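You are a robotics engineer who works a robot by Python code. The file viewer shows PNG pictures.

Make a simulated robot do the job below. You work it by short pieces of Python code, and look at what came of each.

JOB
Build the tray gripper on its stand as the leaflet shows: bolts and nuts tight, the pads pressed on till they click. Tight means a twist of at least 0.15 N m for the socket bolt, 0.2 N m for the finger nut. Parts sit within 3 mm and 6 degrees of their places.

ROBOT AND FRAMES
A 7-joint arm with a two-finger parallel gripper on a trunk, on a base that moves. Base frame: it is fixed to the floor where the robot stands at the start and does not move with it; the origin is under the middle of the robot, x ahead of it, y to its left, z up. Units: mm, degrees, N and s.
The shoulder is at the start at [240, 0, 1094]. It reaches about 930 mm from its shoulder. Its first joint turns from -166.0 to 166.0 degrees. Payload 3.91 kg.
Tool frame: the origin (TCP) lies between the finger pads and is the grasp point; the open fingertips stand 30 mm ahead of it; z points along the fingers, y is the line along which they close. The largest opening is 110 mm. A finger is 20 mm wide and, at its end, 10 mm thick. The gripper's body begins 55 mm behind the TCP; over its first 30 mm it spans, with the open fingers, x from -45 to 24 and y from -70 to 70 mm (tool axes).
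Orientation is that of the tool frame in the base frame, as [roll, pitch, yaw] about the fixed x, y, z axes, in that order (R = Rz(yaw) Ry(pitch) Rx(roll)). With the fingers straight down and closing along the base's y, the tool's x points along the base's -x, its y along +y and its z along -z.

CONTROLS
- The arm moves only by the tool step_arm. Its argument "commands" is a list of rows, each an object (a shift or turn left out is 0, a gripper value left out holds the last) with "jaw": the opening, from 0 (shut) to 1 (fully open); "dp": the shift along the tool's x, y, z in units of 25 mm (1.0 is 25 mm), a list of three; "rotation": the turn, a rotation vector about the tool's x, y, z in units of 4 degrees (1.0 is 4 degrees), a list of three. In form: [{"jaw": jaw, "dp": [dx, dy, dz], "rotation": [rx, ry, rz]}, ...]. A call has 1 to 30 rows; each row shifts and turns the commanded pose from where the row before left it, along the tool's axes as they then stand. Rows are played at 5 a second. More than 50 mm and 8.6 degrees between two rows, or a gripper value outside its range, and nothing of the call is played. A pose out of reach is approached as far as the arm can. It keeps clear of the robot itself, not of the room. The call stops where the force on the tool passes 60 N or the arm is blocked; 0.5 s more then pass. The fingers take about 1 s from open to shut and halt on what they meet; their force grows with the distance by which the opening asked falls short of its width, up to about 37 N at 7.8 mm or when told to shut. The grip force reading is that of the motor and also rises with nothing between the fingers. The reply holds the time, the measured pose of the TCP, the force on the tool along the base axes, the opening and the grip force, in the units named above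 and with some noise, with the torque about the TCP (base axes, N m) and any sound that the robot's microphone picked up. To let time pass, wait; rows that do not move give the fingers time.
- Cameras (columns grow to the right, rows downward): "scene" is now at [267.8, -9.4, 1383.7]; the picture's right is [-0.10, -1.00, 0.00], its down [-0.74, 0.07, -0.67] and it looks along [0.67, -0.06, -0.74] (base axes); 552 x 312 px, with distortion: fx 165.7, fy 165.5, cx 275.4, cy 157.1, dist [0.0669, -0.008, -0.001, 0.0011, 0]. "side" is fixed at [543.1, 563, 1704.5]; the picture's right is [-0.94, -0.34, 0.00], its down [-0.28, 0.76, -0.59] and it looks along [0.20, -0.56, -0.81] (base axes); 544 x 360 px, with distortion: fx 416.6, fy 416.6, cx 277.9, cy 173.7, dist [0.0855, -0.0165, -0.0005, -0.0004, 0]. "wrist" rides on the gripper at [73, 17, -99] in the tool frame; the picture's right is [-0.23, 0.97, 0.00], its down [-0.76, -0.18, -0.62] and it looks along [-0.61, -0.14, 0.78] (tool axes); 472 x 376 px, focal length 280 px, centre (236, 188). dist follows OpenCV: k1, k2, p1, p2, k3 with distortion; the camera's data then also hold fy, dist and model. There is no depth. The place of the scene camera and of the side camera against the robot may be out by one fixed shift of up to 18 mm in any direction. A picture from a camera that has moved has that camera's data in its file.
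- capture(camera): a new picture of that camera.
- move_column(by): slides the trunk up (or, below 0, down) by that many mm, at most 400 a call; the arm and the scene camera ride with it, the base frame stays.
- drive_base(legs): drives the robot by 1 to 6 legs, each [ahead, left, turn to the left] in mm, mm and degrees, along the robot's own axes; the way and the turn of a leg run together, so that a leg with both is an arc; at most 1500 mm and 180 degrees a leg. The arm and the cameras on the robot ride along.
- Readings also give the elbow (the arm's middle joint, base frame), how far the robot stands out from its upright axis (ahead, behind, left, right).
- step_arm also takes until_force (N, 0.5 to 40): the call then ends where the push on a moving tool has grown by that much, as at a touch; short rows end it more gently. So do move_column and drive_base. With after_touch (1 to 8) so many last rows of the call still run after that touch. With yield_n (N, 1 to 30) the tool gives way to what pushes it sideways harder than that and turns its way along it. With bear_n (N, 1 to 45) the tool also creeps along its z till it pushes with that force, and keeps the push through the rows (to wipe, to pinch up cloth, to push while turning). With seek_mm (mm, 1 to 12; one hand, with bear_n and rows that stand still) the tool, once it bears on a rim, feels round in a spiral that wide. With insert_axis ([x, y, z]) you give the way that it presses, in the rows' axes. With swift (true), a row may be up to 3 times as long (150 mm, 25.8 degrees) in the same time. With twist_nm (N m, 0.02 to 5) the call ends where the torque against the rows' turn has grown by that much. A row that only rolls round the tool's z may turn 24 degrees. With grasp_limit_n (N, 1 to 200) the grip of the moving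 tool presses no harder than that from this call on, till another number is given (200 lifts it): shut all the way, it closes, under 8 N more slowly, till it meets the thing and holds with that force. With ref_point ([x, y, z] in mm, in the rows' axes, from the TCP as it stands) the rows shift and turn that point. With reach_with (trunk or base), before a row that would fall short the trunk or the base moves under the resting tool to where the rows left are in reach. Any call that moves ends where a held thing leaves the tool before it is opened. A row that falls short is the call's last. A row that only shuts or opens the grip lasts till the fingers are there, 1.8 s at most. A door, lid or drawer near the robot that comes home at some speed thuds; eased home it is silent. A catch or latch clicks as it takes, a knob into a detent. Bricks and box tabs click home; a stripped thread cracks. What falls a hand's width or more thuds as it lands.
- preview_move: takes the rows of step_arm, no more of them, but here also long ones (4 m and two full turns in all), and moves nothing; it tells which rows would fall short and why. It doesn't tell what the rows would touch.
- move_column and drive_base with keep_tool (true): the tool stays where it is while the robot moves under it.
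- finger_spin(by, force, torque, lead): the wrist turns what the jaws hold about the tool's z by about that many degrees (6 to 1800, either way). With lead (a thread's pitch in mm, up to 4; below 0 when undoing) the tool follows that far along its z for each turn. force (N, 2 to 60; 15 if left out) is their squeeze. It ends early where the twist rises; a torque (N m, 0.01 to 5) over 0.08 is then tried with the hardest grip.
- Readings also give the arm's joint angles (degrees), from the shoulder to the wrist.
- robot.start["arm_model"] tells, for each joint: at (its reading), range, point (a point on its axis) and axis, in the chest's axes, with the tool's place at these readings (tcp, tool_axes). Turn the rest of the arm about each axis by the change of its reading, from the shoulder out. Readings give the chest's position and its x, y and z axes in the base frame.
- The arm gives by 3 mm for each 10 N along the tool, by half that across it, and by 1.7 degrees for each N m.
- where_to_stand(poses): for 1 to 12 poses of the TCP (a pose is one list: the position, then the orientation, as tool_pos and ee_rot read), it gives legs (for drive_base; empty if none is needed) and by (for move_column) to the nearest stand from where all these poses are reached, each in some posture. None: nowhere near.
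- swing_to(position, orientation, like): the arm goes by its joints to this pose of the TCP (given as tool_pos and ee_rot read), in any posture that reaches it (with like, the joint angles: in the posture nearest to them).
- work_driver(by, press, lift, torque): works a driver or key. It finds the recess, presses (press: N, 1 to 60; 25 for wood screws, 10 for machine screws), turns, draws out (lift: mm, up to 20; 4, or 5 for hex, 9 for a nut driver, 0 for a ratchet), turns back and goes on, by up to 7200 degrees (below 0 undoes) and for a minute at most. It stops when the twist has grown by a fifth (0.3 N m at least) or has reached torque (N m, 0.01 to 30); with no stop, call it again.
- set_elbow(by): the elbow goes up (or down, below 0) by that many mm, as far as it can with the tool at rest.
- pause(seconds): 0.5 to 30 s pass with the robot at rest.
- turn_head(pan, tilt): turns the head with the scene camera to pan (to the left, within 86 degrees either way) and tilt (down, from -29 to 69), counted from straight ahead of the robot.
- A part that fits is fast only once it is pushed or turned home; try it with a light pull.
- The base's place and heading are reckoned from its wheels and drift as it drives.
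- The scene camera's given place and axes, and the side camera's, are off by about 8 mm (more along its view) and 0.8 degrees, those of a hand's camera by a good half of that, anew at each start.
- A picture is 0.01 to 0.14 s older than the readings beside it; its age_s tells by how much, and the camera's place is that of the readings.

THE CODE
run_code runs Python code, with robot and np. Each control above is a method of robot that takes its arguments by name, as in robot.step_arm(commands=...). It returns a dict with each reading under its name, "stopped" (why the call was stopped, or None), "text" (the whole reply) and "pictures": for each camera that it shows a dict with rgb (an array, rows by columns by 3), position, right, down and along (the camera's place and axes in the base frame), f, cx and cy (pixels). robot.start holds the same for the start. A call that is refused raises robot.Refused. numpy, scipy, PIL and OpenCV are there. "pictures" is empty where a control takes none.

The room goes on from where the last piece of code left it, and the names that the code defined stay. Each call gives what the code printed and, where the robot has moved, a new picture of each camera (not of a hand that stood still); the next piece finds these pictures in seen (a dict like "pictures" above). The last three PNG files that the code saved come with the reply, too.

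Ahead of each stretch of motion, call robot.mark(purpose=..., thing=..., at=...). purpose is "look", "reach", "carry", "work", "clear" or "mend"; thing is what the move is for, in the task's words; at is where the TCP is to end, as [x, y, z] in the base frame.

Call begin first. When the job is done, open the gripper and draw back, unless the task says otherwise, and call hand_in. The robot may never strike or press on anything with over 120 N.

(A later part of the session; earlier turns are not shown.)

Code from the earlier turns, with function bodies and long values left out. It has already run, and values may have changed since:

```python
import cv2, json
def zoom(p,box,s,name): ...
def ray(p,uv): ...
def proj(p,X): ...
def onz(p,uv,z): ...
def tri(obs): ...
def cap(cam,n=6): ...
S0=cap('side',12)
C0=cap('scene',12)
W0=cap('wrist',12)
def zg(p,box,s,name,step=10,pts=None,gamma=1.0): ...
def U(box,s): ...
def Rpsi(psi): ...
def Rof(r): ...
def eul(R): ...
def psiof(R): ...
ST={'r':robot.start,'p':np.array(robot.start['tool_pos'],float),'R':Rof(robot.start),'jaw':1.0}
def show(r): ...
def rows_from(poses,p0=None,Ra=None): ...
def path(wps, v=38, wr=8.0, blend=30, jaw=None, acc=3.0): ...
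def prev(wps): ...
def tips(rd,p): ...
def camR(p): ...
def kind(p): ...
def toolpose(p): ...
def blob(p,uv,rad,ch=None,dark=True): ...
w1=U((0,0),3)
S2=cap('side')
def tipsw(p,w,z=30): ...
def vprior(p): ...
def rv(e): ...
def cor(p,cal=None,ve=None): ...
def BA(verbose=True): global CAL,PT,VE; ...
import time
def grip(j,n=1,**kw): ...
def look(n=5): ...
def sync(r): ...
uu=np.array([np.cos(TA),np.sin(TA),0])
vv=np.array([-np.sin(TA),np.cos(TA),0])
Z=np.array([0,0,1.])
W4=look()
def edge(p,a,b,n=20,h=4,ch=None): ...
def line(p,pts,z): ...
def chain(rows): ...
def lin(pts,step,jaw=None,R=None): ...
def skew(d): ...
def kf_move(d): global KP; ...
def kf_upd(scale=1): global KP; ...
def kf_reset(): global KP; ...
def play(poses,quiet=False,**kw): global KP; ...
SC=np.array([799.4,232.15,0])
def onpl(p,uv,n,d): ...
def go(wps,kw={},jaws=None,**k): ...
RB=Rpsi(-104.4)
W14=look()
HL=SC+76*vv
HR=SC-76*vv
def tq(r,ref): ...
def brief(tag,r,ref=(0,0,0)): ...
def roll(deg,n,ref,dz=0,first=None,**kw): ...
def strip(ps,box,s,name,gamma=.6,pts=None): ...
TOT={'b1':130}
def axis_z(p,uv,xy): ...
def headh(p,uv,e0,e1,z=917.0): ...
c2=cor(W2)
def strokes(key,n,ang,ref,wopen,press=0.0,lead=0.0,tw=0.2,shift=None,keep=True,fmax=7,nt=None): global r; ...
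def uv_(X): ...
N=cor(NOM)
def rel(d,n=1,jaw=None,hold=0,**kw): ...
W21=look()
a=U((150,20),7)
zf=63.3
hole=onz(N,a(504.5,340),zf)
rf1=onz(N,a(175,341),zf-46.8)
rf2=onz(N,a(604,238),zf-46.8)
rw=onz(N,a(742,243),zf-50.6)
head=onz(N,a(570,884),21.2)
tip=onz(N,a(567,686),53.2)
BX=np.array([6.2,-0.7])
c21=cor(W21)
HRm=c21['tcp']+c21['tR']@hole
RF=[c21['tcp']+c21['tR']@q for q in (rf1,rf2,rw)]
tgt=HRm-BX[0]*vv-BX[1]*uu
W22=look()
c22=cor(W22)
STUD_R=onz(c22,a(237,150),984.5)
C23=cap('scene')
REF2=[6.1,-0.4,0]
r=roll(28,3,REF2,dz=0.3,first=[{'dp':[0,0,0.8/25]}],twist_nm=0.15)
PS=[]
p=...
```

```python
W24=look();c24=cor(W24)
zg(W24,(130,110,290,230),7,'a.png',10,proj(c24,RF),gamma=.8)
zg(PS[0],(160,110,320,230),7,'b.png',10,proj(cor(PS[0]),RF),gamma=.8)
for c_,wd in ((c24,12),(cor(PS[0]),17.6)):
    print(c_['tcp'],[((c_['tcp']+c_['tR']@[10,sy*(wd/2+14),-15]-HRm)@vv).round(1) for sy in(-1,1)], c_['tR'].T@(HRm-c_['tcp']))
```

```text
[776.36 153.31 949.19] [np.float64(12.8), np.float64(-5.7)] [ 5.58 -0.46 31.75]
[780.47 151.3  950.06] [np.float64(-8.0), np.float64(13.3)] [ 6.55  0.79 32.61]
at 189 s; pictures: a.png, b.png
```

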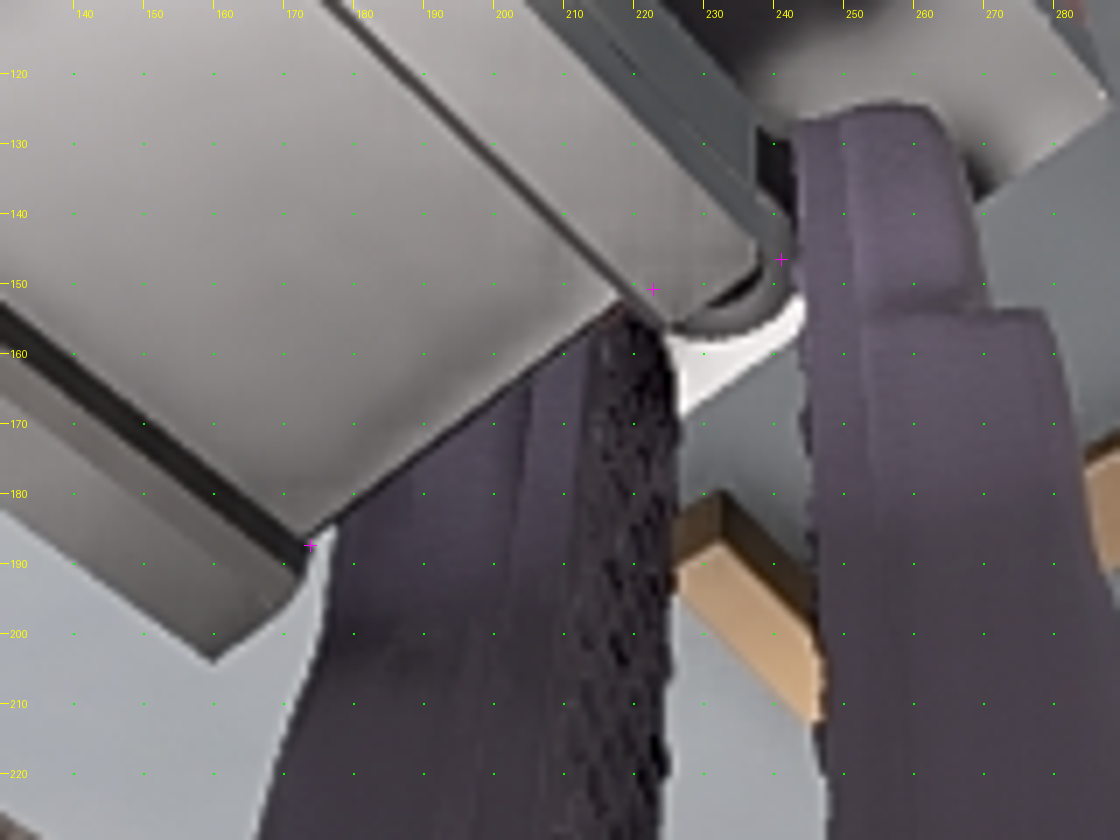

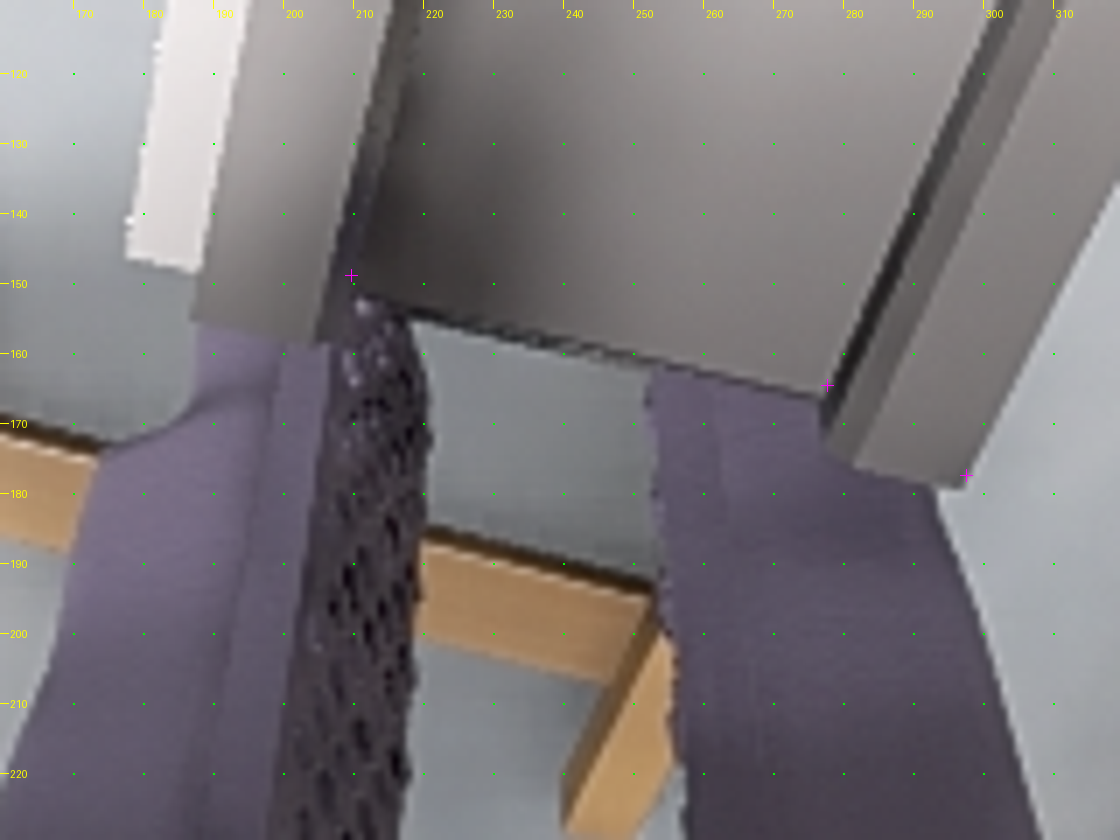

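```python
PS=[]
strokes('b2',7,54,REF2,17.2,press=0.2,lead=0.5,tw=0.15,shift=[0.3,-0.2,1.6])
for p in PS: print(cor(p)['tcp'],end=' ')
W25=look()
strip([W24,W25],(200,110,300,190),7,'a.png',gamma=.8)
```

```text
138 Fb[-0.6, 0.1, -0.7] Fs[1.4, 0.0, 0.5] turn t 193.1 [776.3, 152.8, 950.7] psi -131.7 F [-0.4, 2.9, -0.9] T [0.02, 0.02, 0.01] Tax -0.00 w 11.5 g 36.8  []
192 Fb[0.3, -0.1, -0.1] Fs[0.1, 1.4, 0.5] turn t 197.0 [775.9, 153.3, 951.0] psi -131.7 F [0.7, 1.1, -0.1] T [0.09, -0.02, 0.01] Tax 0.01 w 11.8 g 36.5  []
246 Fb[-0.4, -0.6, 0.0] Fs[0.9, 0.7, 0.3] turn t 201.6 [775.5, 153.8, 952.7] psi -131.9 F [0.6, 5.0, 1.7] T [0.04, -0.07, 0.01] Tax -0.01 w 11.9 g 37.2  []
300 Fb[0.2, -0.3, 0.1] Fs[3.0, 0.2, 0.3] turn t 205.7 [776.0, 153.8, 951.3] psi -131.5 F [1.0, 3.7, 2.4] T [0.02, 0.0, 0.0] Tax -0.01 w 12.4 g 37.2  []
354 Fb[-0.1, -0.1, -0.8] Fs[0.1, 0.9, 0.5] turn t 209.5 [777.0, 153.2, 951.1] psi -131.9 F [2.1, -0.1, -0.1] T [0.02, 0.01, -0.01] Tax 0.00 w 12.0 g 37.6  []
408 Fb[-0.6, -0.9, -0.1] Fs[2.3, 0.9, -0.3] turn t 213.1 [775.4, 152.2, 951.6] psi -131.5 F [0.8, 4.4, -1.1] T [0.1, -0.05, 0.02] Tax 0.01 w 11.8 g 36.7  []
462 Fb[0.1, 0.7, 0.5] Fs[0.4, 0.8, 0.4] turn t 217.5 [776.8, 151.7, 951.7] psi -131.9 F [-3.5, 0.2, 1.2] T [0.0, 0.03, 0.02] Tax 0.00 w 11.8 g 37.1  []
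[781.83 152.16 952.12] [782.08 152.99 951.09] [781.74 152.16 951.83] [781.07 151.72 951.06] [781.72 151.88 949.72] [781.11 151.27 951.41] [782.63 150.79 951.43]
at 217 s; pictures: scene, wrist, side, a.png
```

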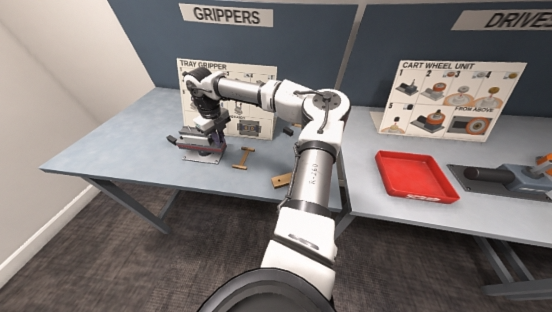

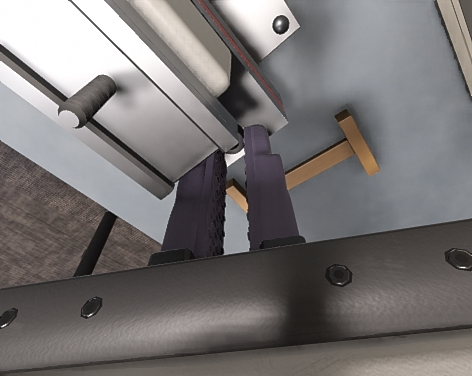

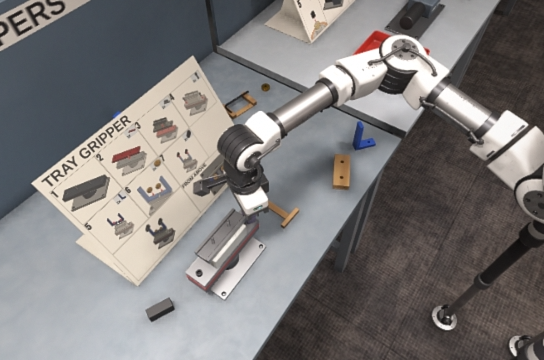

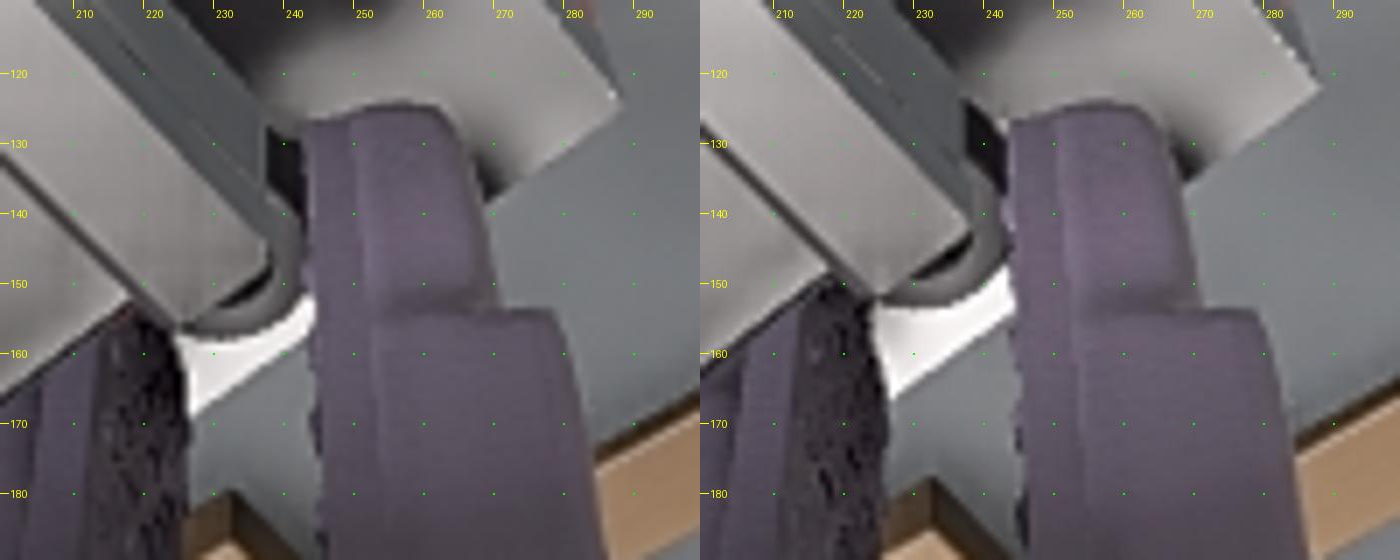

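```python
PS=[]
strokes('b2',10,54,REF2,17.2,press=0.1,lead=0.5,tw=0.15,shift=[0.2,0.4,-0.3])
for p in PS: print(cor(p)['tcp'],end=' ')
W26=look()
strip([W25,W26],(200,110,300,190),7,'a.png',gamma=.8)
```

```text
516 Fb[0.2, -0.9, 0.2] Fs[1.5, 1.4, 0.0] turn t 221.5 [776.2, 154.9, 951.3] psi -131.9 F [0.5, 3.4, 0.7] T [-0.03, -0.06, 0.04] Tax 0.03 w 11.7 g 37.2  []
570 Fb[-0.7, 1.2, -0.1] Fs[-0.8, 0.1, 0.6] turn t 225.1 [776.3, 153.9, 951.8] psi -132.0 F [-4.2, 0.6, -0.6] T [-0.01, 0.05, 0.05] Tax 0.03 w 11.4 g 37.2  []
624 Fb[-0.1, -0.7, 0.2] Fs[-0.9, -0.4, 0.5] turn t 229.3 [776.9, 154.3, 950.4] psi -131.9 F [4.0, 3.6, 0.5] T [0.08, -0.03, 0.0] Tax 0.01 w 11.8 g 36.9  []
678 Fb[0.3, 0.3, 1.2] Fs[2.7, 0.9, 0.7] turn t 234.1 [778.5, 153.8, 949.4] psi -119.3 F [1.6, -0.9, 0.7] T [0.0, 0.05, -0.02] Tax -0.01 w 11.6 g 37.5 stopped in row 4: the torque grew by the amount asked; the commanded pose is now the measured one []
[782.06 152.43 950.83] [782.15 151.01 951.18] [782.19 153.35 950.19] [781.53 152.44 950.65]
at 234 s; pictures: scene, wrist, side, a.png
```

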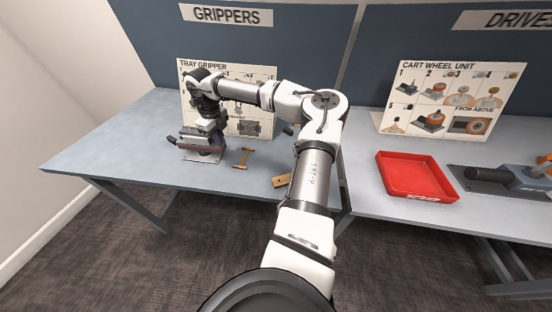

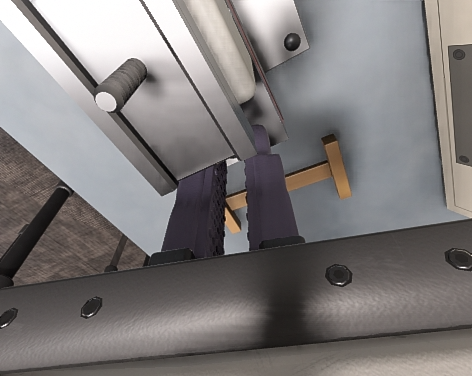

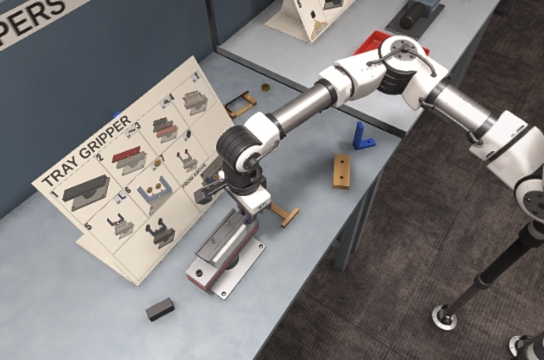

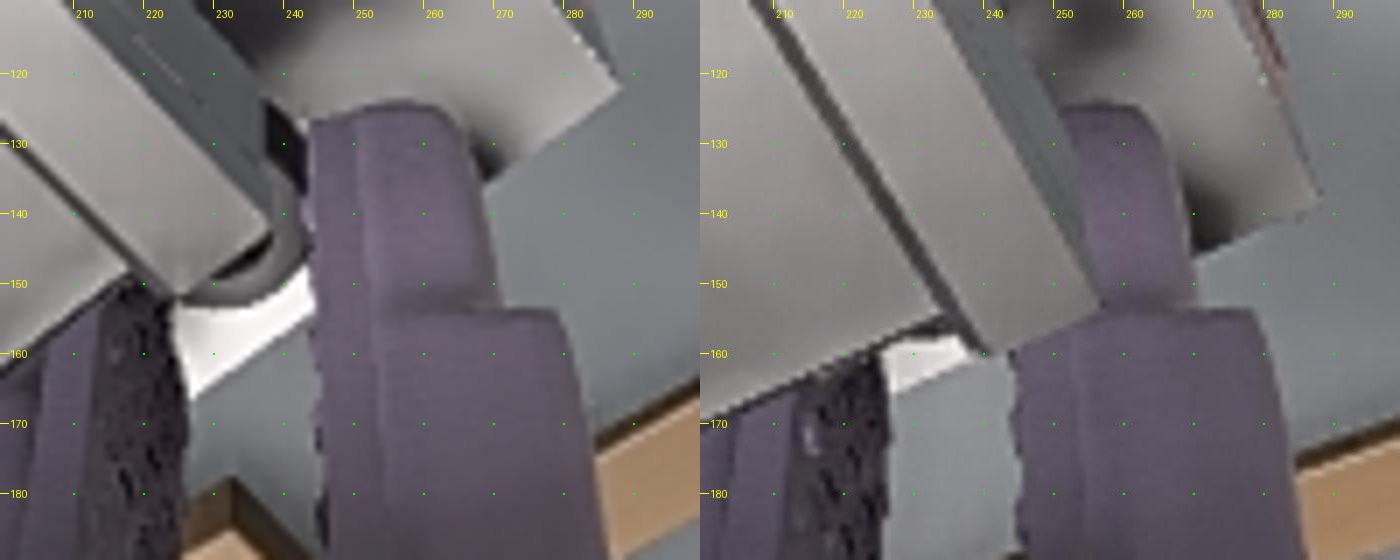

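```python
def spin(key,n,axis,zt,p_hi,p_lo,ref,wopen,dz=0.1,tw=0.15,gain=0.4,g0=None,keep=True,rate=14,zrate=0,tstop=0.1):
    global r
    ref=np.array(ref,float)
    for k in range(n):
        ps=psiof(ST['R']);ps+=360*np.round(((p_hi+p_lo)/2-ps)/360);ang=p_hi-ps
        e=np.array([axis[0],axis[1],zt-zrate*k])-(ST['p']+ST['R']@ref)
        d=ST['R'].T@(e*(g0 if (k==0 and g0) else gain))
        L=np.hypot(np.radians(abs(ang))*np.hypot(*ref[:2])+np.hypot(*d[:2]),d[2]);nr=int(max(np.ceil(L/1.9),np.ceil(abs(ang)/20),1))
        rows=[{'rotation':[0,0,-ang/nr/4],'dp':(rv([0,0,ang*i/nr])@d/nr/25).tolist()} for i in range(nr)]
        if ST['r']['grip_force']>5: rows=[{'jaw':wopen/110}]+rows
        r=robot.step_arm(commands=rows,ref_point=ref.tolist());sync(r);fb=r['contact_force'];pb=ST['p']+ST['R']@ref
        if keep: PS.append(look(2))
        if np.linalg.norm(fb)>4 or r['stopped']: brief('BACK',r,ref);return
        r=robot.step_arm(commands=[{'jaw':0}]);fs=r['contact_force']
        if np.linalg.norm(fs)>14 or r['stopped']: sync(r);brief('SHUT',r,ref);return
        ang=p_hi-p_lo
        r=roll(ang,int(np.ceil(ang/rate)),ref,dz=dz,twist_nm=tw);sync(r)
        done=(p_hi-psiof(ST['R'])+90)%360-90;TOT[key]=TOT.get(key,0)+done
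        brief('%d ax%s Fb%s Fs%s'%(TOT[key],pb.round(1),fb,fs),r,ref)
        if r['stopped'] or tq(r,ref)>tstop or np.linalg.norm(r['contact_force'])>14: return
TOT['b2']=665;PS=[]
spin('b2',16,(780.4,158.2),951.2,-77.7,-131.7,REF2,17.2,dz=0.05,g0=0.9)
W27=look()
strip([W25,W27],(200,110,300,190),7,'a.png',gamma=.8)
```

```text
719 ax[778.8 158.3 951.5] Fb[-1.0, -0.3, 0.3] Fs[3.4, -0.3, -0.3] t 238.0 [776.5, 153.7, 950.5] psi -131.9 F [2.7, 1.1, 0.4] T [-0.03, -0.08, 0.01] Tax 0.02 w 11.9 g 37.7  []
773 ax[779.6 157.4 950.4] Fb[0.2, -0.2, -0.3] Fs[2.8, 0.9, -0.7] t 241.6 [776.8, 153.1, 951.9] psi -131.7 F [0.3, 2.3, 0.5] T [-0.02, -0.03, 0.04] Tax 0.03 w 11.9 g 36.4  []
827 ax[779.6 156.7 952.7] Fb[0.1, 1.1, 0.0] Fs[3.6, 0.5, 0.3] t 245.3 [776.1, 153.5, 952.5] psi -131.6 F [0.1, 0.7, 3.4] T [0.09, -0.04, -0.02] Tax -0.02 w 11.8 g 36.8  []
881 ax[779.7 158.7 951.2] Fb[0.0, -0.8, -0.4] Fs[2.4, -0.2, -0.4] t 249.2 [777.1, 153.3, 951.8] psi -131.5 F [6.5, 3.2, 3.0] T [0.08, -0.17, -0.04] Tax -0.02 w 11.8 g 37.4  []
935 ax[779.7 156.6 952. ] Fb[-0.4, 0.4, 0.5] Fs[1.7, -0.4, -0.2] t 253.9 [775.4, 151.5, 952.5] psi -131.9 F [0.5, 0.8, 2.7] T [0.04, 0.01, 0.02] Tax 0.02 w 11.4 g 36.9  []
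989 ax[780.3 158.7 950.5] Fb[-0.6, 0.3, 0.4] Fs[-1.2, -0.4, -0.7] t 257.8 [776.7, 153.3, 950.2] psi -131.6 F [2.5, 0.5, 0.7] T [-0.02, -0.16, -0.01] Tax 0.00 w 11.8 g 36.6  []
1043 ax[779.4 159.3 952.6] Fb[0.1, -0.1, 0.1] Fs[1.1, 0.3, -1.2] t 262.0 [776.5, 154.1, 951.5] psi -131.7 F [2.9, 0.4, 0.9] T [0.12, -0.03, 0.03] Tax 0.04 w 11.4 g 37.2  []
1097 ax[779.7 157.9 950.6] Fb[-0.5, 0.0, 0.1] Fs[2.1, 0.9, 0.1] t 265.7 [776.1, 153.4, 950.4] psi -131.8 F [3.2, -1.7, 3.2] T [0.02, 0.0, 0.02] Tax 0.04 w 11.4 g 37.1  []
1151 ax[779.  158.3 951. ] Fb[0.4, 0.3, 1.0] Fs[3.3, 0.4, -0.3] t 269.5 [775.5, 153.5, 950.8] psi -131.3 F [4.0, 1.9, 1.8] T [0.01, -0.05, -0.02] Tax -0.01 w 11.6 g 36.8  []
1204 ax[779.5 158.2 951.7] Fb[0.0, 0.5, 0.8] Fs[2.7, 0.5, -0.6] t 273.9 [775.1, 154.0, 951.9] psi -131.4 F [3.3, 1.8, 0.9] T [0.06, -0.17, -0.01] Tax -0.00 w 11.7 g 36.9  []
1259 ax[779.6 158.6 951.5] Fb[-0.2, -0.2, -0.3] Fs[-0.1, 0.8, 0.8] t 278.2 [775.0, 153.9, 952.4] psi -132.0 F [1.8, 1.7, 2.7] T [0.05, -0.05, -0.04] Tax -0.04 w 12.0 g 37.3  []
1313 ax[780.5 158.4 950. ] Fb[0.1, -0.4, -0.4] Fs[0.2, 0.4, -0.4] t 282.1 [776.4, 154.1, 950.3] psi -131.4 F [-0.6, 3.9, -0.2] T [-0.02, -0.02, 0.04] Tax 0.02 w 12.2 g 36.8  []
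1367 ax[781.4 157.6 952.5] Fb[0.6, -0.4, 0.6] Fs[-0.4, -0.1, 0.0] t 286.2 [776.7, 153.3, 951.9] psi -131.9 F [-4.0, 1.0, -0.2] T [-0.02, 0.09, 0.0] Tax -0.02 w 12.2 g 36.5  []
1421 ax[780.4 157.6 951.7] Fb[-0.4, 0.4, -0.7] Fs[0.8, -0.2, 0.4] t 290.0 [775.5, 153.7, 951.1] psi -131.5 F [-2.9, 1.7, 0.1] T [-0.02, 0.01, 0.04] Tax 0.02 w 12.0 g 37.0  []
1458 ax[780.9 156.6 953.2] Fb[0.2, -0.4, 0.9] Fs[-1.8, -0.3, -0.8] t 293.9 [777.1, 151.6, 953.4] psi -114.8 F [-0.3, -0.5, 0.0] T [0.04, -0.01, -0.08] Tax -0.08 w 10.7 g 36.1 stopped in row 4: the torque grew by the amount asked; the commanded pose is now the measured one []
at 294 s; pictures: scene, wrist, side, a.png
```

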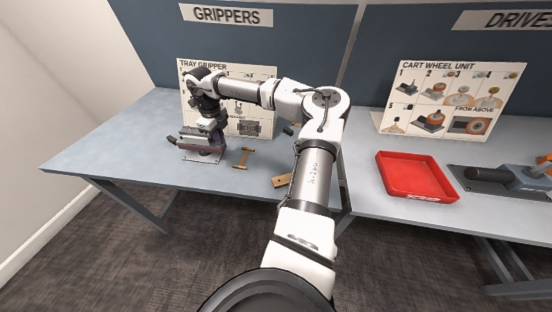

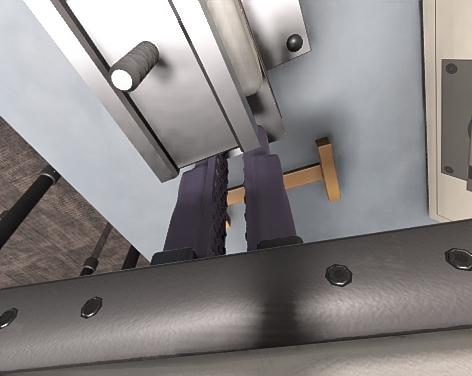

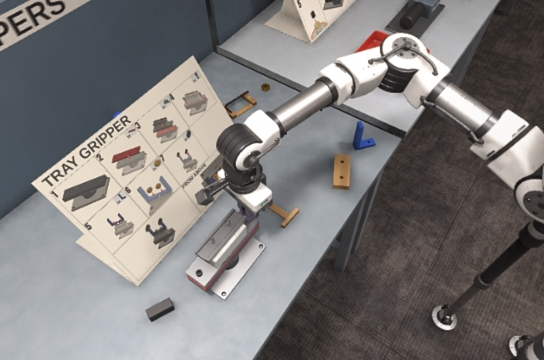

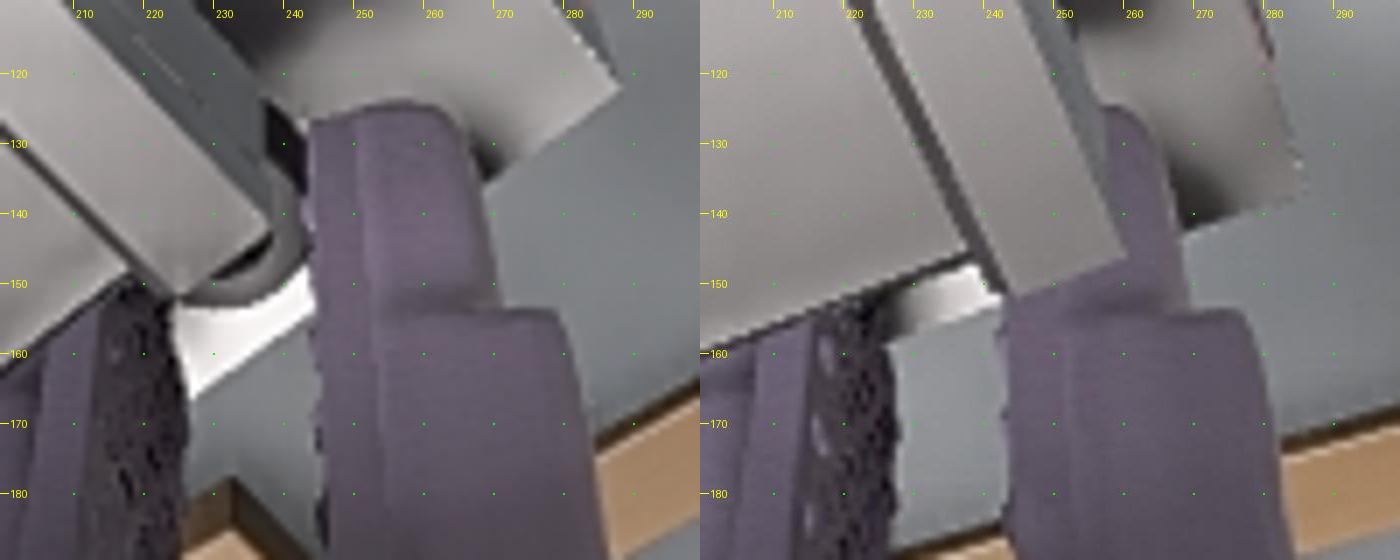

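```python
PS=[]
spin('b2',1,(780.4,158.2),951.0,-87,-121,[3.0,-0.4,0],17.2,dz=0.0,g0=0.9,tw=0.2,rate=4)
print(r['text'])
```

```text
1491 ax[779.9 158.  949.3] Fb[0.0, 0.5, 0.5] Fs[2.5, 0.1, -0.1] t 300.0 [779.3, 154.6, 949.2] psi -120.4 F [-0.8, 2.1, 0.6] T [0.07, 0.01, 0.1] Tax 0.10 w 11.7 g 36.8  []
t: 300.0
tool_pos: [779.3, 154.6, 949.2]
ee_rot: [-179.9, -0.1, 59.6]
contact_force: [-0.8, 2.1, 0.6]
ft_torque: [0.07, 0.01, 0.1]
width: 11.7
grip_force: 36.8
joint angles: [28.5, 103.6, -94.8, 88.8, -76.3, 85.4, -0.4]
elbow: [565.0, -132.9, 1174.5]
joints allow a turn about the tool's z of: [180.0, -170.0]
trunk travel left (down, up): [-608.0, 74.0]
robot x, y, heading: [1.3, 0.6, -0.1]
stands out: [856.0, 340.0, 340.0, 340.0]
chest position: [140.3, 0.0, 1093.0]
chest axes: [[1.0, 0.0001, 0.0002], [-0.0001, 1.0, -0.0001], [-0.0002, 0.0001, 1.0]]
head pan, tilt: [-5.5, 47.7]
at 300 s; pictures: scene, wrist, side
```

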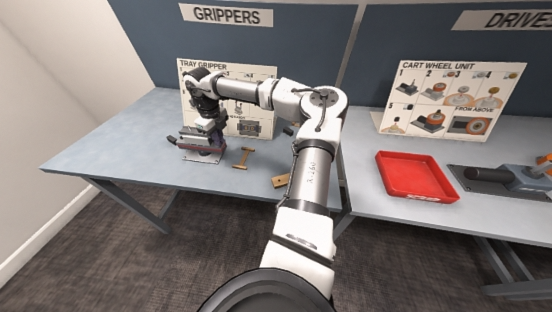

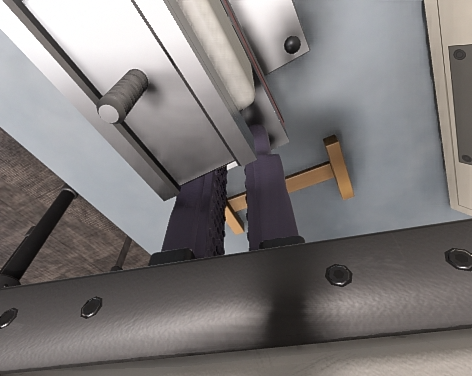

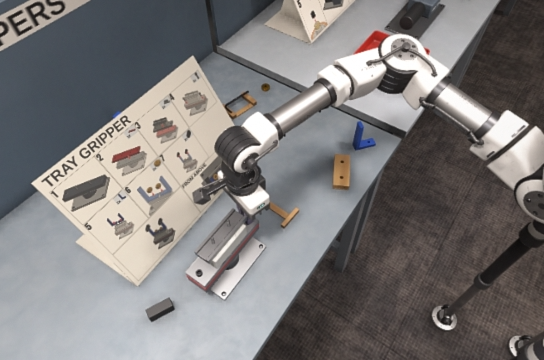

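```python
zg(C0,(0,120,420,312),3.3,'a.png',20,gamma=.55)
zg(S0,(290,100,544,360),4.5,'b.png',20,gamma=.6)
zg(W0,(0,0,472,120),3,'c.png',20,gamma=.55)
c4=cor(W4);print('feet',onz(c4,w1(135,410),10),onz(c4,w1(302,565),10),onz(cor(S0),(444,318),10),onz(cor(S0),(522,348),10))
c14=cor(W14);print([onz(c14,w1(*q),10) for q in [(375,290),(215,395),(170,25),(10,165)]])
AM=robot.start['arm_model'];Q0=np.array(AM['at']);QP=np.array(AM['point']);QA=np.array(AM['axis']);QR=np.array(AM['range'])
def fk(q):
    R=np.eye(3);t=np.zeros(3);pts=[]
    for i in range(7):
        pts.append(R@QP[i]+t);D=rv(QA[i]*(q[i]-Q0[i]));t=t+R@(QP[i]-D@QP[i]);R=R@D
    return R@np.array(AM['tcp'])+t,R@np.array(AM['tool_axes']).T,np.array(pts)
p_,R_,pts=fk(r['joint angles']);print(p_+r['chest position'],eul(R_),pts+r['chest position'])
def keypose(bend,L,s,beta=30,dist=46,depth=22):
    n=np.cross(L,s);m=np.cos(np.radians(30))*n+0.5*s;b=np.radians(beta)
    z=np.cos(b)*m-np.sin(b)*L;x=-(np.cos(b)*L+np.sin(b)*m);R=np.stack([x,np.cross(z,x),z],1)
    return np.array(bend)+dist*L-depth*z,R
def az(a): return np.cos(np.radians(a))*uu+np.sin(np.radians(a))*vv
KB=np.array([992.6,-191.7,866.5]);KL=np.array([-0.40,-0.9165,0]);KS=np.array([-0.9165,0.40,0])
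PK=keypose(KB,KL,KS)
PL=[keypose(HL+949*Z,az(a),-Z) for a in (193,173,153)];PR=[keypose(HR+949*Z,az(a),-Z) for a in (270,240,210)]
RF2=rv(-12*vv)@Rpsi(-14.4);PF2=(np.array([1204,-6,945.]),RF2);print(RF2[:,2])
def wts(ps): print(robot.where_to_stand(poses=[list(map(float,p))+eul(R) for p,R in ps])['text'])
wts([PK]);wts([PF2]);wts(PL);wts([PK]+PL+PR);wts([PK,PF2]+PL+PR)
```

```text
feet [-160.25  164.71   10.  ] [-156.37 -147.79   10.  ] [ 126.78 -167.9    10.  ] [-152.82 -159.48   10.  ]
[array([ 118.26, -143.05,   10.  ]), array([-165.74, -154.86,   10.  ]), array([119.49, 164.76,  10.  ]), array([-146.07,  153.54,   10.  ])]
[779.31 155.5  950.61] [179.9519166049797, -0.21029523711463455, 59.60205316045861] [[ 240.3     0.   1193.  ]
 [ 240.3     0.   1093.  ]
 [ 332.55  -50.14 1118.38]
 [ 565.17 -136.39 1174.75]
 [ 653.8   -54.68 1174.35]
 [ 778.77  154.92 1155.61]
 [ 778.95  155.12 1085.61]]
[ 0.2  -0.05 -0.98]
legs: [[450.0, 150.0, 0.0], [0.0, 0.0, -15.0]]
by: 0.0
legs: [[375.0, 150.0, 0.0]]
by: 0.0
legs: [[150.0, 150.0, 0.0]]
by: 0.0
legs: None
by: None
legs: None
by: None
at 300 s; pictures: scene, wrist, side, a.png, b.png, c.png
```

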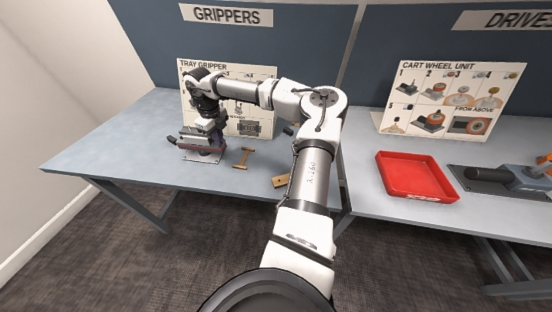

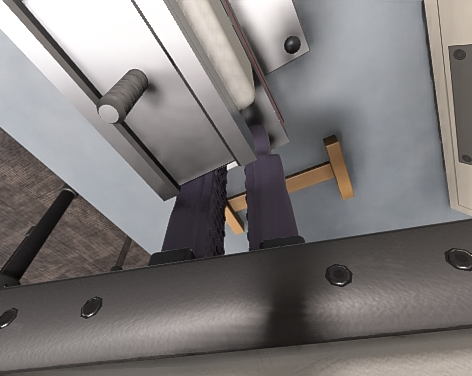

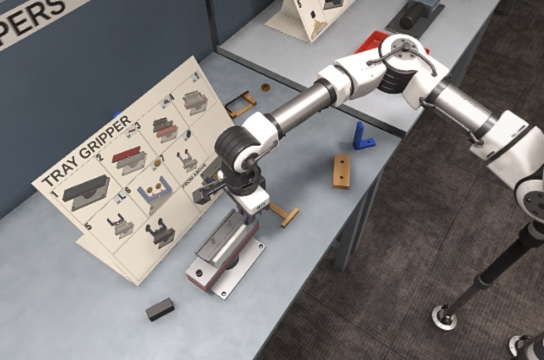

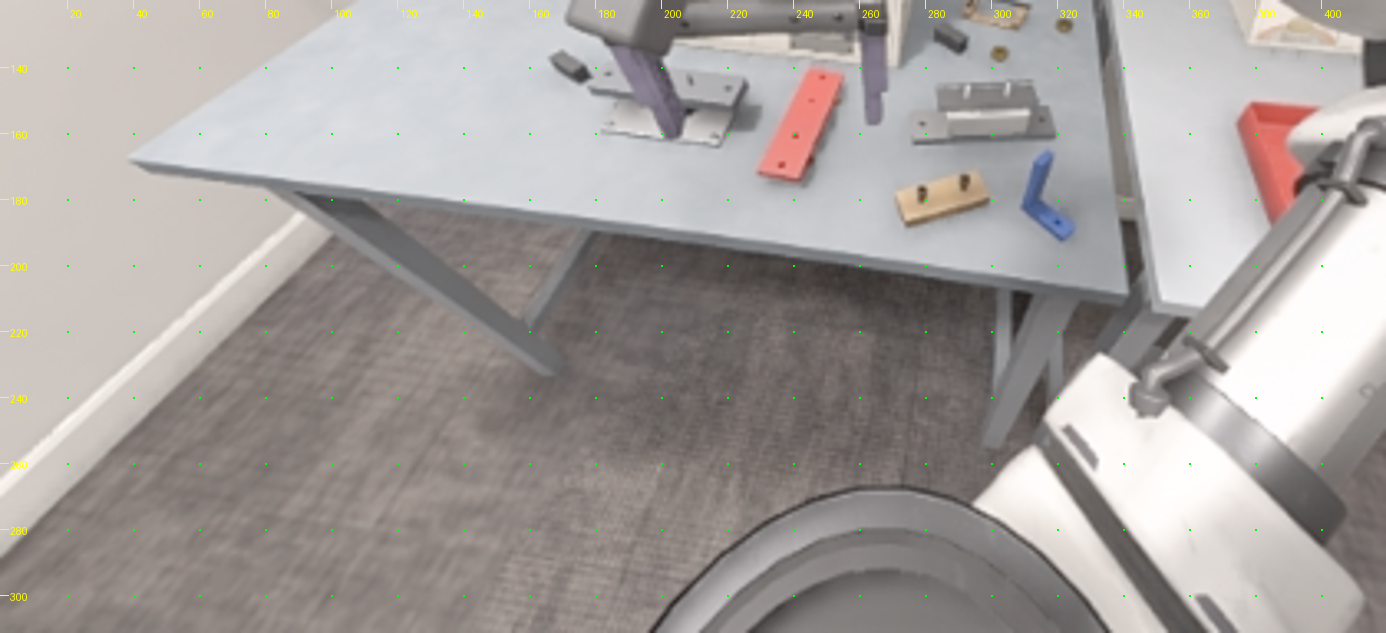

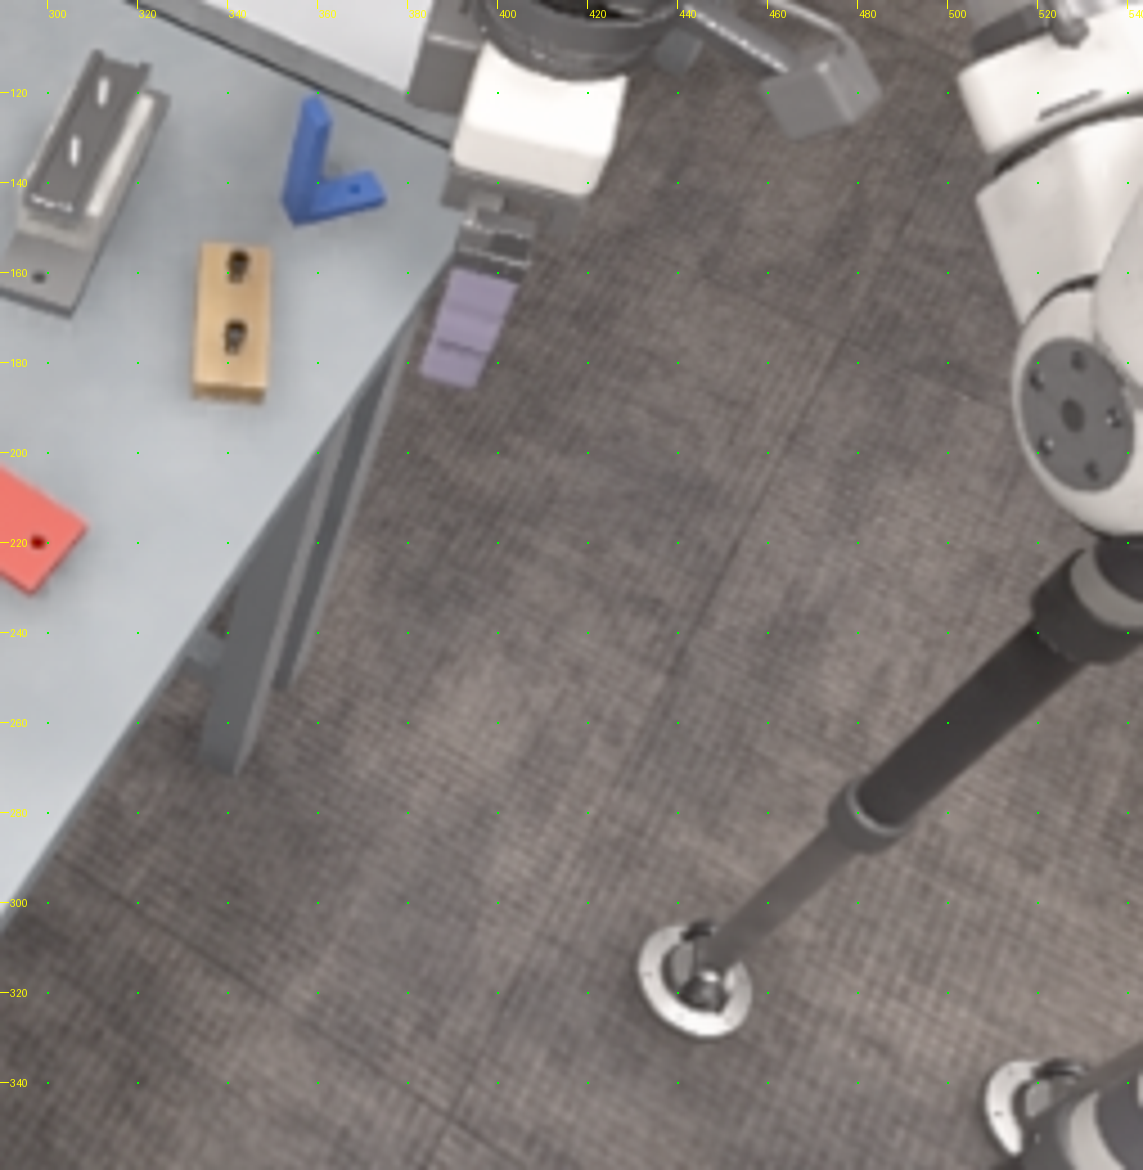

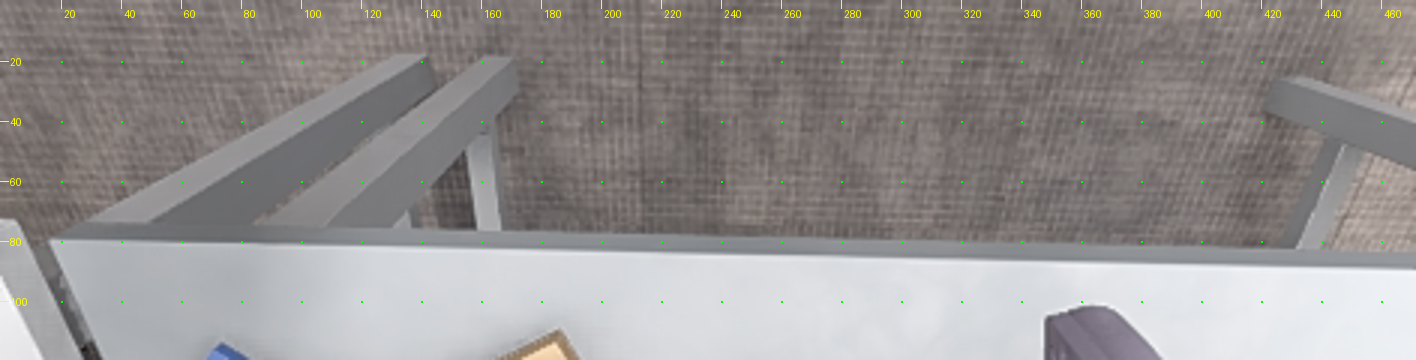

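```python
w0=cor(W0);LEG=onz(w0,(171,19.5),0);print('leg',LEG,onz(w0,(161,18.5),0),uv_(LEG),onz(cor(C0),(297,254),0),'left leg',onz(w0,(423,25),0))
def ik(p,R,q0,chest,head=0,sw=None,it=60):
    H=rv([0,0,head]);p=H.T@(np.array(p)-chest);R=H.T@R;q=np.array(q0,float)
    for _ in range(it):
        Rr=np.eye(3);t=np.zeros(3);pts=[];ax=[]
        for i in range(7):
            pts.append(Rr@QP[i]+t);ax.append(Rr@QA[i]);D=rv(QA[i]*(q[i]-Q0[i]));t=t+Rr@(QP[i]-D@QP[i]);Rr=Rr@D
        pc=Rr@np.array(AM['tcp'])+t;Rc=Rr@np.array(AM['tool_axes']).T;pts=np.array(pts);ax=np.array(ax)
        e=np.r_[(p-pc)/300,cv2.Rodrigues(R@Rc.T)[0].ravel()]
        J=np.r_[np.cross(ax,pc-pts).T/300,ax.T]
        if sw is not None:
            s,tv,rad=swivel(pts);row=np.zeros(7);row[:3]=np.cross(ax[:3],pts[3]-pts[:3])@tv/max(rad,30)
            J=np.r_[J,[row*.5]];e=np.r_[e,.5*np.radians((sw-s+180)%360-180)]
        if np.linalg.norm(e)<5e-4: break
        dq=J.T@np.linalg.solve(J@J.T+1e-3*np.eye(len(e)),e);dq*=min(1,.4/np.abs(dq).max());q+=np.degrees(dq)
    return q,np.linalg.norm(e[:3])*300,(H@pts.T).T+chest
def swivel(pts):
    a=pts[5]-pts[1];a/=np.linalg.norm(a);up=Z-a*a[2];up/=np.linalg.norm(up);rt=np.cross(a,up);e=pts[3]-pts[1];e=e-a*(e@a)
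    s=np.arctan2(e@rt,e@up);return np.degrees(s),np.cos(s)*rt-np.sin(s)*up,np.linalg.norm(e)
def margin(q): return np.minimum(q-QR[:,0],QR[:,1]-q).min()
def chestof(x,y,h,z): return np.array([x+139*np.cos(np.radians(h)),y+139*np.sin(np.radians(h)),z])
qn=np.array(r['joint angles']);print(swivel(fk(qn)[2])[0])
def report(base,poses,sws=(0,25,50,75)):
    ch=chestof(*base);print('base',base,'leg dist',np.hypot(base[0]-LEG[0],base[1]-LEG[1]).round())
    for nm,(p,R) in poses.items():
        for sw in sws:
            q,e,pts=ik(p,R,qn,ch,base[2],sw);q[6]=(q[6]+180)%360-180;print('  ',nm,sw,q.round(),'err %.0f margin %.0f'%(e,margin(q)))
report((310,60,-5,1160),{'key':PK,'L193':PL[0],'L153':PL[2],'R270':PR[0],'R210':PR[2],'f2':PF2})
```

```text
leg [ 556.58 -215.17    0.  ] [ 544.85 -251.25    0.  ] [592.61 -69.99   0.  ] [ 556.15 -214.19    0.  ] left leg [793.93 730.43   0.  ]
77.05799766598518
base (310, 60, -5, 1160) leg dist 369.0
   key 0 [  36.  112. -180.   67.   20.   83. -109.] err 0 margin -33
   key 25 [  51.  109. -154.   67.   -3.   81.  -95.] err 0 margin -7
   key 50 [  62.  101. -130.   67.  -25.   84.  -82.] err 0 margin 17
   key 75 [  69.   89. -109.   67.  -47.   92.  -71.] err 0 margin 23
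   L193 0 [ -80.  131. -180.  110.  -42.   79.   91.] err 0 margin -33
   L193 25 [ -55.  126. -150.  110.  -57.   95.  104.] err 0 margin -3
   L193 50 [ -38.  112. -127.  110.  -69.  113.  113.] err 0 margin 2
   L193 75 [ -28.   94. -110.  110.  -80.  133.  120.] err 0 margin -18
   L153 0 [ -67.  122. -180.   86.  -18.   98.   94.] err 0 margin -33
   L153 25 [ -48.  117. -152.   86.  -33.  106.  110.] err 0 margin -5
   L153 50 [ -34.  107. -128.   86.  -47.  117.  124.] err 0 margin -2
   L153 75 [ -26.   92. -109.   86.  -58.  130.  136.] err 0 margin -15
   R270 0 [ -20.  101. -180.  173. -186.  136.  100.] err 0 margin -33
   R270 25 [   6.   99. -174.  173. -210.  128.   67.] err 0 margin -46
   R270 50 [  31.   96. -169.  173. -223.  113.   44.] err 0 margin -59
   R270 75 [  55.   90. -166.  173. -229.   95.   27.] err 0 margin -65
   R210 0 [ -87.  139. -180.  148.  -61.   60.  115.] err 0 margin -33
   R210 25 [ -54.  132. -149.  148.  -72.   82.  125.] err 0 margin -8
   R210 50 [ -32.  116. -129.  148.  -78.  105.  131.] err 0 margin -1
   R210 75 [ -18.   96. -118.  148.  -83.  129.  135.] err 0 margin -14
   f2 0 [  -2.  126. -180.   75.   -4.   40. -166.] err 0 margin -33
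   f2 25 [  16.  122. -150.   75.  -39.   45. -145.] err 0 margin -3
   f2 50 [  28.  112. -124.   75.  -66.   57. -134.] err 0 margin 12
   f2 75 [  34.   98. -103.   75.  -88.   72. -130.] err 0 margin 26
at 300 s; pictures: none, as the robot has not moved
```

```python
def best(base,p,R,sws=(45,60,75)):
    ch=chestof(*base);out=[]
    for sw in sws:
        q,e,pts=ik(p,R,qn,ch,base[2],sw,it=25);q[6]=(q[6]+180)%360-180;out.append(margin(q) if e<2 else -99)
    return out
be=35;t0=time.time();res=[]
PLs=[keypose(HL+949*Z,az(a),-Z,be) for a in (195,150)]
for x in (-100,0,100,200):
  for y in (200,350,500,650):
    for zc in (1094,1165):
        b=(x,y,0,zc);print(b,np.round([best(b,*pp) for pp in PLs]).tolist(),{a:int(max(best(b,*keypose(HR+949*Z,az(a),-Z,be),sws=(50,75)))) for a in (170,200,230,260,290,320)})
print(time.time()-t0)
zg(S2,(235,130,330,230),10,'a.png',10,proj(cor(S2),[c2['tcp']+c2['tR']@q for q in [(-45,70,-55),(-45,70,-85),(24,70,-55),(24,70,-85),(-45,0,-85),(-70,25,-85),(-70,25,-130)]]))
zg(C0,(160,60,290,170),9,'b.png',10,proj(cor(C0),[w0['tcp']+w0['tR']@q for q in [(x,y,z) for x in (-45,24) for y in (-70,70) for z in (-55,-85)]]))
zg(S0,(370,60,500,200),8,'c.png',10,proj(cor(S0),[w0['tcp']+w0['tR']@q for q in [(x,70,z) for x in (-45,24) for z in (-55,-85)]+[(-70,25,-85),(-70,25,-130),(-45,25,-55)]]))
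```

```text
(-100, 200, 0, 1094) [[9.0, 11.0, 4.0], [-99.0, -99.0, -99.0]] {170: 7, 200: 10, 230: 5, 260: 8, 290: 27, 320: 7}
(-100, 200, 0, 1165) [[14.0, 13.0, 6.0], [-99.0, -99.0, -99.0]] {170: 9, 200: 13, 230: 0, 260: -8, 290: 17, 320: 1}
(-100, 350, 0, 1094) [[6.0, 16.0, 11.0], [2.0, -3.0, -8.0]] {170: 10, 200: 11, 230: 4, 260: 26, 290: 16, 320: -99}
(-100, 350, 0, 1165) [[13.0, 20.0, 13.0], [5.0, 1.0, -3.0]] {170: 17, 200: 12, 230: -7, 260: 31, 290: 9, 320: -99}
(-100, 500, 0, 1094) [[5.0, 15.0, 14.0], [10.0, 3.0, -2.0]] {170: 15, 200: 8, 230: 12, 260: 28, 290: -99, 320: -99}
(-100, 500, 0, 1165) [[12.0, 17.0, 8.0], [12.0, 7.0, 2.0]] {170: 18, 200: 8, 230: -2, 260: 21, 290: -99, 320: -99}
(-100, 650, 0, 1094) [[7.0, 16.0, 11.0], [14.0, 15.0, 10.0]] {170: 15, 200: 12, 230: 28, 260: 10, 290: -99, 320: -99}
(-100, 650, 0, 1165) [[14.0, 11.0, 5.0], [11.0, 18.0, 13.0]] {170: 17, 200: 5, 230: 34, 260: -99, 290: -99, 320: -99}
(0, 200, 0, 1094) [[4.0, 2.0, -8.0], [-8.0, -15.0, -22.0]] {170: 2, 200: 2, 230: 1, 260: 1, 290: 25, 320: 8}
(0, 200, 0, 1165) [[11.0, 4.0, -5.0], [-4.0, -11.0, -17.0]] {170: 5, 200: 10, 230: -6, 260: -16, 290: 13, 320: 2}
(0, 350, 0, 1094) [[1.0, 10.0, 1.0], [-1.0, -10.0, -19.0]] {170: 5, 200: 9, 230: 0, 260: 24, 290: 15, 320: 1}
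(0, 350, 0, 1165) [[8.0, 10.0, 2.0], [3.0, -6.0, -15.0]] {170: 11, 200: 10, 230: -13, 260: 16, 290: 9, 320: -1}
(0, 500, 0, 1094) [[0.0, 12.0, 13.0], [6.0, -4.0, -13.0]] {170: 9, 200: 5, 230: 7, 260: 26, 290: 8, 320: -99}
(0, 500, 0, 1165) [[8.0, 14.0, 6.0], [9.0, -0.0, -9.0]] {170: 13, 200: 0, 230: -9, 260: 19, 290: 2, 320: -99}
(0, 650, 0, 1094) [[2.0, 13.0, 8.0], [10.0, 7.0, -1.0]] {170: 13, 200: 7, 230: 27, 260: 17, 290: -99, 320: -99}
(0, 650, 0, 1165) [[9.0, 5.0, 0.0], [13.0, 10.0, 2.0]] {170: 16, 200: -2, 230: 32, 260: 10, 290: -99, 320: -99}
(100, 200, 0, 1094) [[0.0, -5.0, -17.0], [-7.0, -16.0, -26.0]] {170: 0, 200: 0, 230: -10, 260: -4, 290: 19, 320: 8}
(100, 200, 0, 1165) [[8.0, -3.0, -14.0], [-2.0, -12.0, -22.0]] {170: 2, 200: 4, 230: -13, 260: -24, 290: 10, 320: 5}
(100, 350, 0, 1094) [[-2.0, 1.0, -9.0], [-1.0, -12.0, -24.0]] {170: 2, 200: -2, 230: -5, 260: 16, 290: 13, 320: 1}
(100, 350, 0, 1165) [[6.0, 2.0, -8.0], [3.0, -8.0, -20.0]] {170: 7, 200: 1, 230: -21, 260: 19, 290: 7, 320: 3}
(100, 500, 0, 1094) [[-3.0, 6.0, 6.0], [3.0, -7.0, -19.0]] {170: 4, 200: 1, 230: 5, 260: 25, 290: 6, 320: -1}
(100, 500, 0, 1165) [[6.0, 10.0, 2.0], [8.0, -4.0, -15.0]] {170: 10, 200: -8, 230: -14, 260: 14, 290: 1, 320: 2}
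(100, 650, 0, 1094) [[-1.0, 8.0, 5.0], [4.0, 3.0, -7.0]] {170: 11, 200: 3, 230: 26, 260: 15, 290: -99, 320: -99}
(100, 650, 0, 1165) [[1.0, -2.0, -6.0], [11.0, 5.0, -4.0]] {170: 12, 200: -7, 230: 31, 260: 8, 290: -99, 320: -99}
(200, 200, 0, 1094) [[-2.0, -9.0, -23.0], [-3.0, -13.0, -24.0]] {170: 0, 200: -13, 230: -25, 260: -13, 290: 6, 320: 7}
(200, 200, 0, 1165) [[6.0, -6.0, -19.0], [2.0, -8.0, -19.0]] {170: 3, 200: -8, 230: -30, 260: -31, 290: 9, 320: 9}
(200, 350, 0, 1094) [[-6.0, -6.0, -19.0], [1.0, -11.0, -24.0]] {170: -3, 200: -17, 230: -12, 260: 7, 290: 10, 320: 2}
(200, 350, 0, 1165) [[-2.0, -6.0, -17.0], [6.0, -7.0, -19.0]] {170: 0, 200: -12, 230: -31, 260: -56, 290: 4, 320: 7}
(200, 500, 0, 1094) [[-10.0, -10.0, -10.0], [-1.0, -9.0, -22.0]] {170: 1, 200: -4, 230: 10, 260: 19, 290: 4, 320: 3}
(200, 500, 0, 1165) [[-6.0, -6.0, -7.0], [7.0, -6.0, -19.0]] {170: 5, 200: -19, 230: -15, 260: 12, 290: 2, 320: 7}
(200, 650, 0, 1094) [[-4.0, 0.0, -1.0], [-1.0, -0.0, -11.0]] {170: 7, 200: 1, 230: 25, 260: 12, 290: -2, 320: -99}
(200, 650, 0, 1165) [[-11.0, -12.0, -14.0], [7.0, 1.0, -9.0]] {170: 6, 200: -12, 230: -51, 260: 5, 290: -2, 320: -99}
1.5215425491333008
at 300 s; pictures: a.png, b.png, c.png
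```

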